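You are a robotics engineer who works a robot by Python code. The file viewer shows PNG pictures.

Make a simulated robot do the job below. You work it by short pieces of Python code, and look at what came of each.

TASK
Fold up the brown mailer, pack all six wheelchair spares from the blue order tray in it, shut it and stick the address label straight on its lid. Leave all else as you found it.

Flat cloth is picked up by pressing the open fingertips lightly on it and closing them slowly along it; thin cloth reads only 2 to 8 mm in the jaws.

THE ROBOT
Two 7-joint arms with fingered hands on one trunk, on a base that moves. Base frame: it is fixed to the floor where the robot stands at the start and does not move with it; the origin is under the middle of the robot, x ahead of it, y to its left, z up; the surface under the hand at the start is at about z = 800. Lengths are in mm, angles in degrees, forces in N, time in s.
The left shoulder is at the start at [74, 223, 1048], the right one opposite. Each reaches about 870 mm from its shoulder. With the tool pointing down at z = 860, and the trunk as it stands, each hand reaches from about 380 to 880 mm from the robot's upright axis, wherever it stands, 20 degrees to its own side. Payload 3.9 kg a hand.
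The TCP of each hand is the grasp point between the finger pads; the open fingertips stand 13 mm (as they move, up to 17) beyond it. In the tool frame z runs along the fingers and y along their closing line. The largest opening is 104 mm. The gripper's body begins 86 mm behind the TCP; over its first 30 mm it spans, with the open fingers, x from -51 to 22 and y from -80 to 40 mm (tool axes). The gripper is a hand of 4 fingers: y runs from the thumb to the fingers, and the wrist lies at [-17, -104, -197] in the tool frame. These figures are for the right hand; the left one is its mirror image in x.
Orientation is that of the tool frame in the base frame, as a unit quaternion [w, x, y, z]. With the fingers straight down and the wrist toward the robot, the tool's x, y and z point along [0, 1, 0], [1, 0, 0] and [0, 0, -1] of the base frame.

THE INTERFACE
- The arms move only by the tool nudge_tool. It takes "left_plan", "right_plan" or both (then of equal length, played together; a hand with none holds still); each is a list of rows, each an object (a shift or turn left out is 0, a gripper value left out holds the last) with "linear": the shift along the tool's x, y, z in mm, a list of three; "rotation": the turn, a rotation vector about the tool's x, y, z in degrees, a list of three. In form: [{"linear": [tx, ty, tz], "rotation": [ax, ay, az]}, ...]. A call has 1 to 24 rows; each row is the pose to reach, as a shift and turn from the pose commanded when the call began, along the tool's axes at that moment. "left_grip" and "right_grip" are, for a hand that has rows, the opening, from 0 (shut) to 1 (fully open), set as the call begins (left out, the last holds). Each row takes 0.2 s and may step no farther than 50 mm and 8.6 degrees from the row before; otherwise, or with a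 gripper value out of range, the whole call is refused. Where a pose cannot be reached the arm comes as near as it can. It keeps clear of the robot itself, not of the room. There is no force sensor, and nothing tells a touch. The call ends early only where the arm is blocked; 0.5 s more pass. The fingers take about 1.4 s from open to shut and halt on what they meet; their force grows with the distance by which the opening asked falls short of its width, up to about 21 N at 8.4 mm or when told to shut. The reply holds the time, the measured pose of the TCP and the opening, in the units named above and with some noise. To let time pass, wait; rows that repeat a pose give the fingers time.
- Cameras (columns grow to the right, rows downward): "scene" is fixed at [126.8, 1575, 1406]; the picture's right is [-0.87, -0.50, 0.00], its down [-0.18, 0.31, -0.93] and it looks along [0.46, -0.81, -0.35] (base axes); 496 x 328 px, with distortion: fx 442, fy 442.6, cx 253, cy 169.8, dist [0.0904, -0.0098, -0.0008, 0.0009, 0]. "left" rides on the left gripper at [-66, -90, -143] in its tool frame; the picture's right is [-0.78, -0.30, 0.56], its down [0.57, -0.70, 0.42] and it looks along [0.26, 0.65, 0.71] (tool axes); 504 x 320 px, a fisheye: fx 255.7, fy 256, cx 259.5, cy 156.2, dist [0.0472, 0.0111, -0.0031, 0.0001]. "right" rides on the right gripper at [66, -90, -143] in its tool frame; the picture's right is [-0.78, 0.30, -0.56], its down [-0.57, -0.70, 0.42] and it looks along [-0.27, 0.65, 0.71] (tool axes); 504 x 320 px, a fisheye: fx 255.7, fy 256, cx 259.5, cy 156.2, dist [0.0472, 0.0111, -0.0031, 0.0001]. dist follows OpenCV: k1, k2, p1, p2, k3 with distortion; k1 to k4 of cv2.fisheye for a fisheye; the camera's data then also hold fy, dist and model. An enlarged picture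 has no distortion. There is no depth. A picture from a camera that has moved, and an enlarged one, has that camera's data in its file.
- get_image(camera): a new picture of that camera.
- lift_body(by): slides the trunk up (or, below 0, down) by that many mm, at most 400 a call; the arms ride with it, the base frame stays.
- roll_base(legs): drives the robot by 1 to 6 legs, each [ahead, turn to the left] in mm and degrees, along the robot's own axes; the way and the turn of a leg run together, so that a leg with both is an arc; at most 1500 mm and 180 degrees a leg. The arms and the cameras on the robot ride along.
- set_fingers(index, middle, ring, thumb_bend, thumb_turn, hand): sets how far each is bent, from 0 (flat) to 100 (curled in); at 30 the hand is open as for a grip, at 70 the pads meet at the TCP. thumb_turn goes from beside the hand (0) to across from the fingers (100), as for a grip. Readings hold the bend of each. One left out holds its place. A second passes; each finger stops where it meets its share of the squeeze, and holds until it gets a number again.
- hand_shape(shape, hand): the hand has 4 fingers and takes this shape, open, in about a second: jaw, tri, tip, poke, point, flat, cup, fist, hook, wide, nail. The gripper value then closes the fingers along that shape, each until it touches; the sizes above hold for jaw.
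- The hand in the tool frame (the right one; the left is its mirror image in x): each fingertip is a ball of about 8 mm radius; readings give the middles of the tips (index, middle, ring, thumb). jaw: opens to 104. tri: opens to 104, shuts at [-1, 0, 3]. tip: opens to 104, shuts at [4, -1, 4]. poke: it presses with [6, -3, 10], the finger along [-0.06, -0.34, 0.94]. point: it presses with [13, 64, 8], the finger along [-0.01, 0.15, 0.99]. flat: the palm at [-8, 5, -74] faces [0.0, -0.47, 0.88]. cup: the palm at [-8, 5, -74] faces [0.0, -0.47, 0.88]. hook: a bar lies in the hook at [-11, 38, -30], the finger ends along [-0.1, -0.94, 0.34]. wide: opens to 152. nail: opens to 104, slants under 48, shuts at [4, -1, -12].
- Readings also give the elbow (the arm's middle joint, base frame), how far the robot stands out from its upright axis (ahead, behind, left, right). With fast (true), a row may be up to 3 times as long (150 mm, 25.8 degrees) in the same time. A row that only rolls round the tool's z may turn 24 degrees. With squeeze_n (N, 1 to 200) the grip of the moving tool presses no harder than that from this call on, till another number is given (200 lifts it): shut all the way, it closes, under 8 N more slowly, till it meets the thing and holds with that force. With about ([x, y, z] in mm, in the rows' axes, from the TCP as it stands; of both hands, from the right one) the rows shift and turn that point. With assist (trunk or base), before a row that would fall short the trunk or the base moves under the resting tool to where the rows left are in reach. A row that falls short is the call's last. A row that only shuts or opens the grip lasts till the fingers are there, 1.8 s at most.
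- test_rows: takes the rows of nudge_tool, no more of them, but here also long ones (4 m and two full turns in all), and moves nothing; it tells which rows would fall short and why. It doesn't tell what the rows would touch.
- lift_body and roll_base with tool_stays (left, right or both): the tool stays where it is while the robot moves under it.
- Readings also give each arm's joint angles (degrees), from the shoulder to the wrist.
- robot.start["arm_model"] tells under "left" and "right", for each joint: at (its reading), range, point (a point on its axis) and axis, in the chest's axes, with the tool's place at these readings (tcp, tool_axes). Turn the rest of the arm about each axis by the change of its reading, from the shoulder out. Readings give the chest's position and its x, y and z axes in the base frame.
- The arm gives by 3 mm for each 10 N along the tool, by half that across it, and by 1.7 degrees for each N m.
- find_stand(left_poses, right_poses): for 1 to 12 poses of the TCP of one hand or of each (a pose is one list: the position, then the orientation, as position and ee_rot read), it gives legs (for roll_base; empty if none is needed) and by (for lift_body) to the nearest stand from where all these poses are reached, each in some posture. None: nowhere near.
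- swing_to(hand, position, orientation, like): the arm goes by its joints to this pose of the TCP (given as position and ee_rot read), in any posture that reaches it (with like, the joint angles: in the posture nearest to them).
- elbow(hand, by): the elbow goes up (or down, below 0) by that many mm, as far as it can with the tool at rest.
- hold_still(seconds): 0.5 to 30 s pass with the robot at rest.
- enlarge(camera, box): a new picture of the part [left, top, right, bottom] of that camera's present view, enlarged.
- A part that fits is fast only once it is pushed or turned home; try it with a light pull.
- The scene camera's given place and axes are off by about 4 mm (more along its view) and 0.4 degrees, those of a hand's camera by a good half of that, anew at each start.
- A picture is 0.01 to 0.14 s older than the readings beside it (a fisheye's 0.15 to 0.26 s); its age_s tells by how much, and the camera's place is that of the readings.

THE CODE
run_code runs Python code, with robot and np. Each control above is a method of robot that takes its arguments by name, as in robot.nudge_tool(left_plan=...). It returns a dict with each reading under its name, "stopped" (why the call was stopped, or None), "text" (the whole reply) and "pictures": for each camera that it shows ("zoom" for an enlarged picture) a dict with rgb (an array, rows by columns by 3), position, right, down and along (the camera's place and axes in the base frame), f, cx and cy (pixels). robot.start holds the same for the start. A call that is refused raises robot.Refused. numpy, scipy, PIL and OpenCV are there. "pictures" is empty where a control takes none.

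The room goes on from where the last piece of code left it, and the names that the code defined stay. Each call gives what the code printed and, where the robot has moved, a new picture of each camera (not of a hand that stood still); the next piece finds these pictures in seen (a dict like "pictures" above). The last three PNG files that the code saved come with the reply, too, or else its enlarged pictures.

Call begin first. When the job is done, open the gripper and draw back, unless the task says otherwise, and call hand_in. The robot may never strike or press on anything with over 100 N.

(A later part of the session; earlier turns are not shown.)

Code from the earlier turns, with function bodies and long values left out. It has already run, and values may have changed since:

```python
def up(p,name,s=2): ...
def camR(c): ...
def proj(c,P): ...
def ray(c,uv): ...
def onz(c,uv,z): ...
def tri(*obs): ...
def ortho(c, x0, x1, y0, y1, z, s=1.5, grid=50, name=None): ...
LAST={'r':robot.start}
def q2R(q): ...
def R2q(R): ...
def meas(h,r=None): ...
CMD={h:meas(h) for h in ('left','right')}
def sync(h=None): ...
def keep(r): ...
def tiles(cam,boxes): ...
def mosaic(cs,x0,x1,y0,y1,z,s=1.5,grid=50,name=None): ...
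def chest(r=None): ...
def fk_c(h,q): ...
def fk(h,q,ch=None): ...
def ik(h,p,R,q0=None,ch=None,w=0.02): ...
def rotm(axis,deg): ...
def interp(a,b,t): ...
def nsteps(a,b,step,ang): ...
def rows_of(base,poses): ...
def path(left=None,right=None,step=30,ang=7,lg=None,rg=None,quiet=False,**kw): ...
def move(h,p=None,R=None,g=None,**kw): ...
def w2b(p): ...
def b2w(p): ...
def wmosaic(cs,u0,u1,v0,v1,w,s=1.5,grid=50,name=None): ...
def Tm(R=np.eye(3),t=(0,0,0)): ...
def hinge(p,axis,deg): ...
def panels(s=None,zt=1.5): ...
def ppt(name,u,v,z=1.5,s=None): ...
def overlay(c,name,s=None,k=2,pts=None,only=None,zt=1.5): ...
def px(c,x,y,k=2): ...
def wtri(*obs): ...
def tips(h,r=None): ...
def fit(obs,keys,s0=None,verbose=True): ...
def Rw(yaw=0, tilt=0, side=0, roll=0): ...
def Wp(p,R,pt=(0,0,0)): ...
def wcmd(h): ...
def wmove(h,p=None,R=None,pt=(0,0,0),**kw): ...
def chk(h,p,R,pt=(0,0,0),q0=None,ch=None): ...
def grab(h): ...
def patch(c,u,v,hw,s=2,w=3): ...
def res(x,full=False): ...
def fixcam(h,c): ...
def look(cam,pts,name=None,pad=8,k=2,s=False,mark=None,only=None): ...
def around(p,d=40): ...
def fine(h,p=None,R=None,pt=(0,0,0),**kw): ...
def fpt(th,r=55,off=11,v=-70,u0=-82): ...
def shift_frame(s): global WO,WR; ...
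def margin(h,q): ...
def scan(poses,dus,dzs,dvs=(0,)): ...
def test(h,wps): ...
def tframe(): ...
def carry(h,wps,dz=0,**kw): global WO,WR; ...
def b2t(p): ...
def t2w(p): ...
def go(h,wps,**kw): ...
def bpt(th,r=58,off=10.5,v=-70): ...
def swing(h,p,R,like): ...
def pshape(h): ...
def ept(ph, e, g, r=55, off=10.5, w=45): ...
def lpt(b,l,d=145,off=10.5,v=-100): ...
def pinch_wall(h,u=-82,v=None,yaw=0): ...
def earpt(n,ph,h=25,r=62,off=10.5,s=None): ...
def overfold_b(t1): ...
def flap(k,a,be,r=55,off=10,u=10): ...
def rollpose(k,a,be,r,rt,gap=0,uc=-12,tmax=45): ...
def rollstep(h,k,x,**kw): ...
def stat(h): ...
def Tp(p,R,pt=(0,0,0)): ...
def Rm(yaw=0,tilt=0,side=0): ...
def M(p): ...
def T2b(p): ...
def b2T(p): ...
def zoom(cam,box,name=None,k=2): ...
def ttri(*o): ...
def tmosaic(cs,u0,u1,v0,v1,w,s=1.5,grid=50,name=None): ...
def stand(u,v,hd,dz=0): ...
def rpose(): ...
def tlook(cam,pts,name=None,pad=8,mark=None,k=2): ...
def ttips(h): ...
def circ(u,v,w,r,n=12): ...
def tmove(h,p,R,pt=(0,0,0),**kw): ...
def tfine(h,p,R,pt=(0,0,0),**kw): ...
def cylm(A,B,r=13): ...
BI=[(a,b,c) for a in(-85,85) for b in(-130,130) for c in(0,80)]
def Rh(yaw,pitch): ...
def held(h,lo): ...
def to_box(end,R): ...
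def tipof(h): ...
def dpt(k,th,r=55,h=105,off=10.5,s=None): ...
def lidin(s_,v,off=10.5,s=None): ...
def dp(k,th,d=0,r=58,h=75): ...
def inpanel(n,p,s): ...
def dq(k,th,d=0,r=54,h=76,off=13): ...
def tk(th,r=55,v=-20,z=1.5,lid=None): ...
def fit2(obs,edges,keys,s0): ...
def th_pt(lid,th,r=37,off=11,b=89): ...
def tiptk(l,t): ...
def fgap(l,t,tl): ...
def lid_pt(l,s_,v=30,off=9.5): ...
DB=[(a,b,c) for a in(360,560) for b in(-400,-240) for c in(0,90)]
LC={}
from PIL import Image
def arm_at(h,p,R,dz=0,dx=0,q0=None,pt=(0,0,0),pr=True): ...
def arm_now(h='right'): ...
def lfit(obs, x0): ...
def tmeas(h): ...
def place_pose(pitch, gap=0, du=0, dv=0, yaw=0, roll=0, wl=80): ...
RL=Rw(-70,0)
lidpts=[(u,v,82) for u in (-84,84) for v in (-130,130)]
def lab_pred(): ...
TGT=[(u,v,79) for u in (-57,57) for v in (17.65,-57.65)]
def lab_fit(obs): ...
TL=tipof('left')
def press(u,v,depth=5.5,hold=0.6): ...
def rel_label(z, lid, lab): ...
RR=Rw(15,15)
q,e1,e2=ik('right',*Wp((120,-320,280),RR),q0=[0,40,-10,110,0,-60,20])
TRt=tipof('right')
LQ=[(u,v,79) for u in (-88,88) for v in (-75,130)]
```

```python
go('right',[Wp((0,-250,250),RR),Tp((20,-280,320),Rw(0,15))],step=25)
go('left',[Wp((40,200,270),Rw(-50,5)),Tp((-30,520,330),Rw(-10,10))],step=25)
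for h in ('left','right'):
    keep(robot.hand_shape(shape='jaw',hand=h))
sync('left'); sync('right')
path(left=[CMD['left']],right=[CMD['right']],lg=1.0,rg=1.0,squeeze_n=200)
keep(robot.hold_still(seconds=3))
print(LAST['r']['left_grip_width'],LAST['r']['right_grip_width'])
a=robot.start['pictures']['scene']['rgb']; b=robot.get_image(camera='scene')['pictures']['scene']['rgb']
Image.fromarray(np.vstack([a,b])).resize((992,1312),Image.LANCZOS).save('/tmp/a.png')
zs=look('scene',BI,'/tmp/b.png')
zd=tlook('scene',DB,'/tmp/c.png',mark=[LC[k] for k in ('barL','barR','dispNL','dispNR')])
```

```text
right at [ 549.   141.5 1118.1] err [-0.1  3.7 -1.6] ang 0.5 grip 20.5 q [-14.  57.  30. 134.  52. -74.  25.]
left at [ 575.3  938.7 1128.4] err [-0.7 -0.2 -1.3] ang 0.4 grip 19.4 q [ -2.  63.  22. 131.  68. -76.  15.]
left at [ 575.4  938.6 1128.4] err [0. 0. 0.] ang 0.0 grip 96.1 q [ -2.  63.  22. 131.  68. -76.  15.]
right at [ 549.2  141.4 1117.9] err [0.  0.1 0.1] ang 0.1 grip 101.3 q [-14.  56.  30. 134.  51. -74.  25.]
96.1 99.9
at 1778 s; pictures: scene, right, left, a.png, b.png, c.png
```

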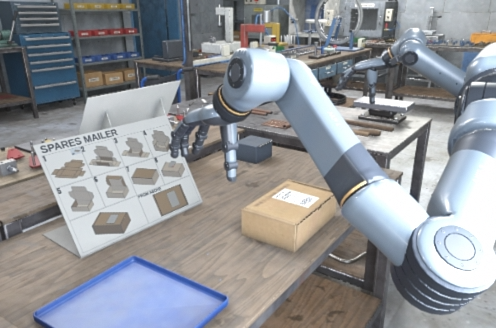

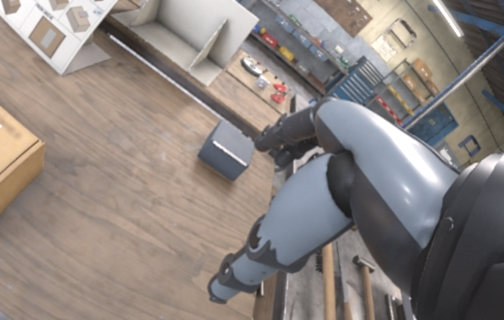

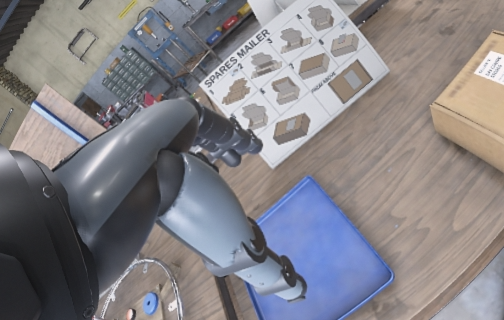

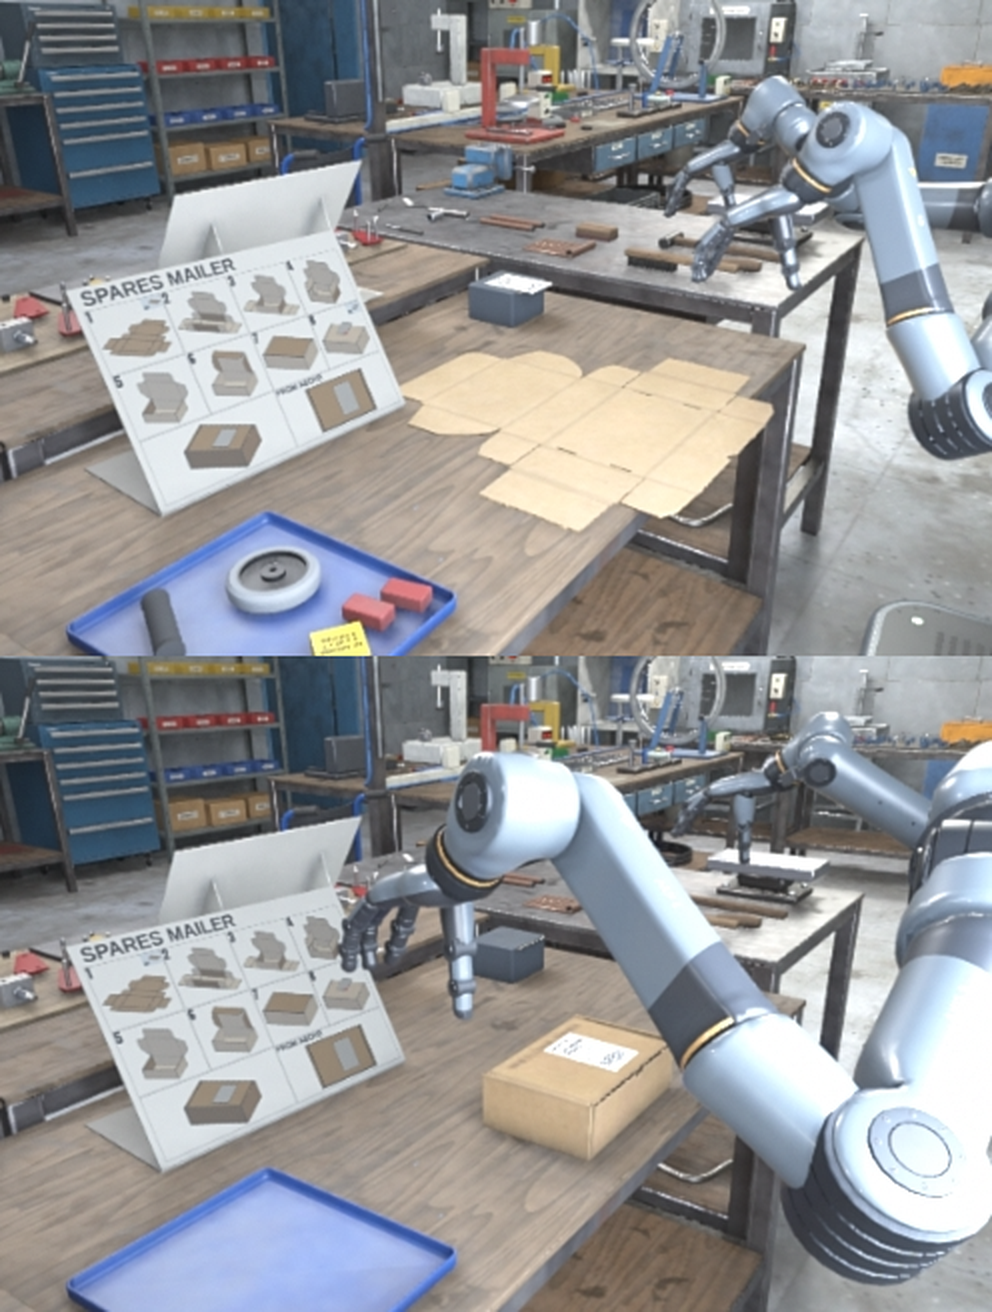

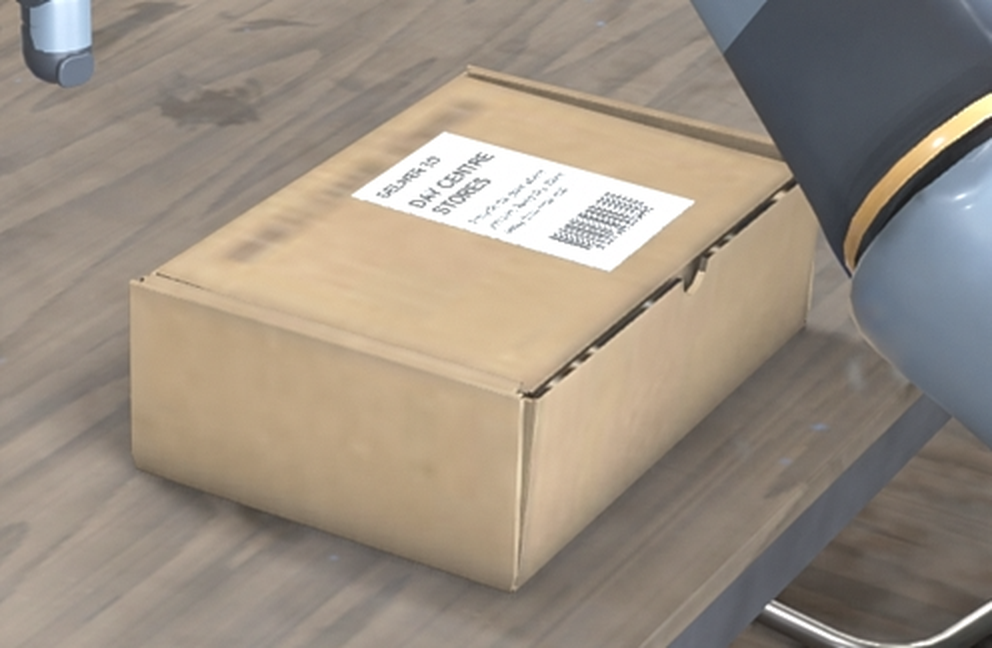

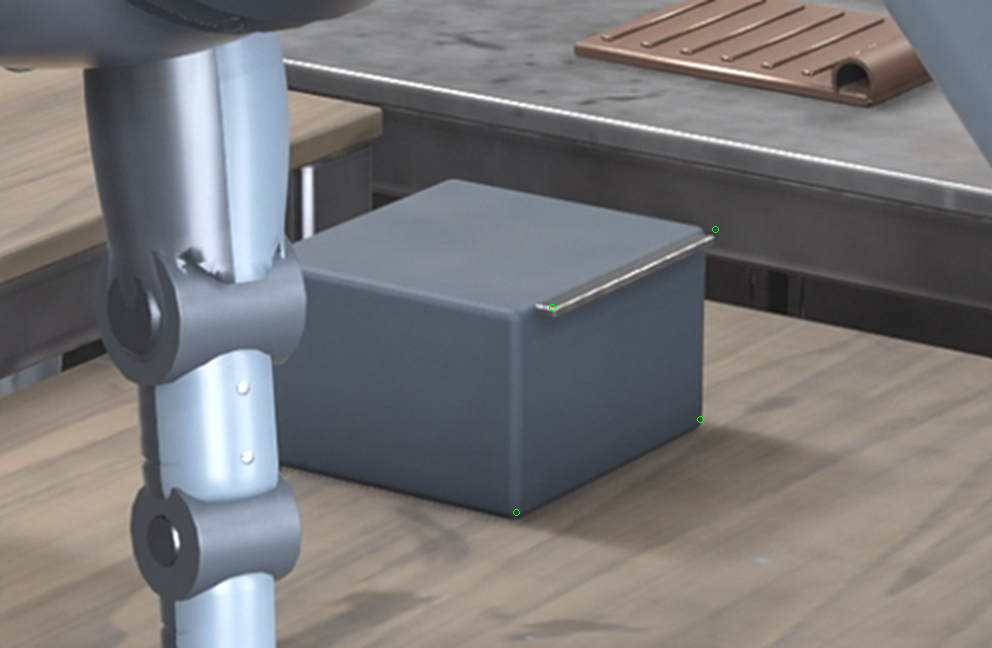

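Request:
hand_in()

```text
Handed in.
```

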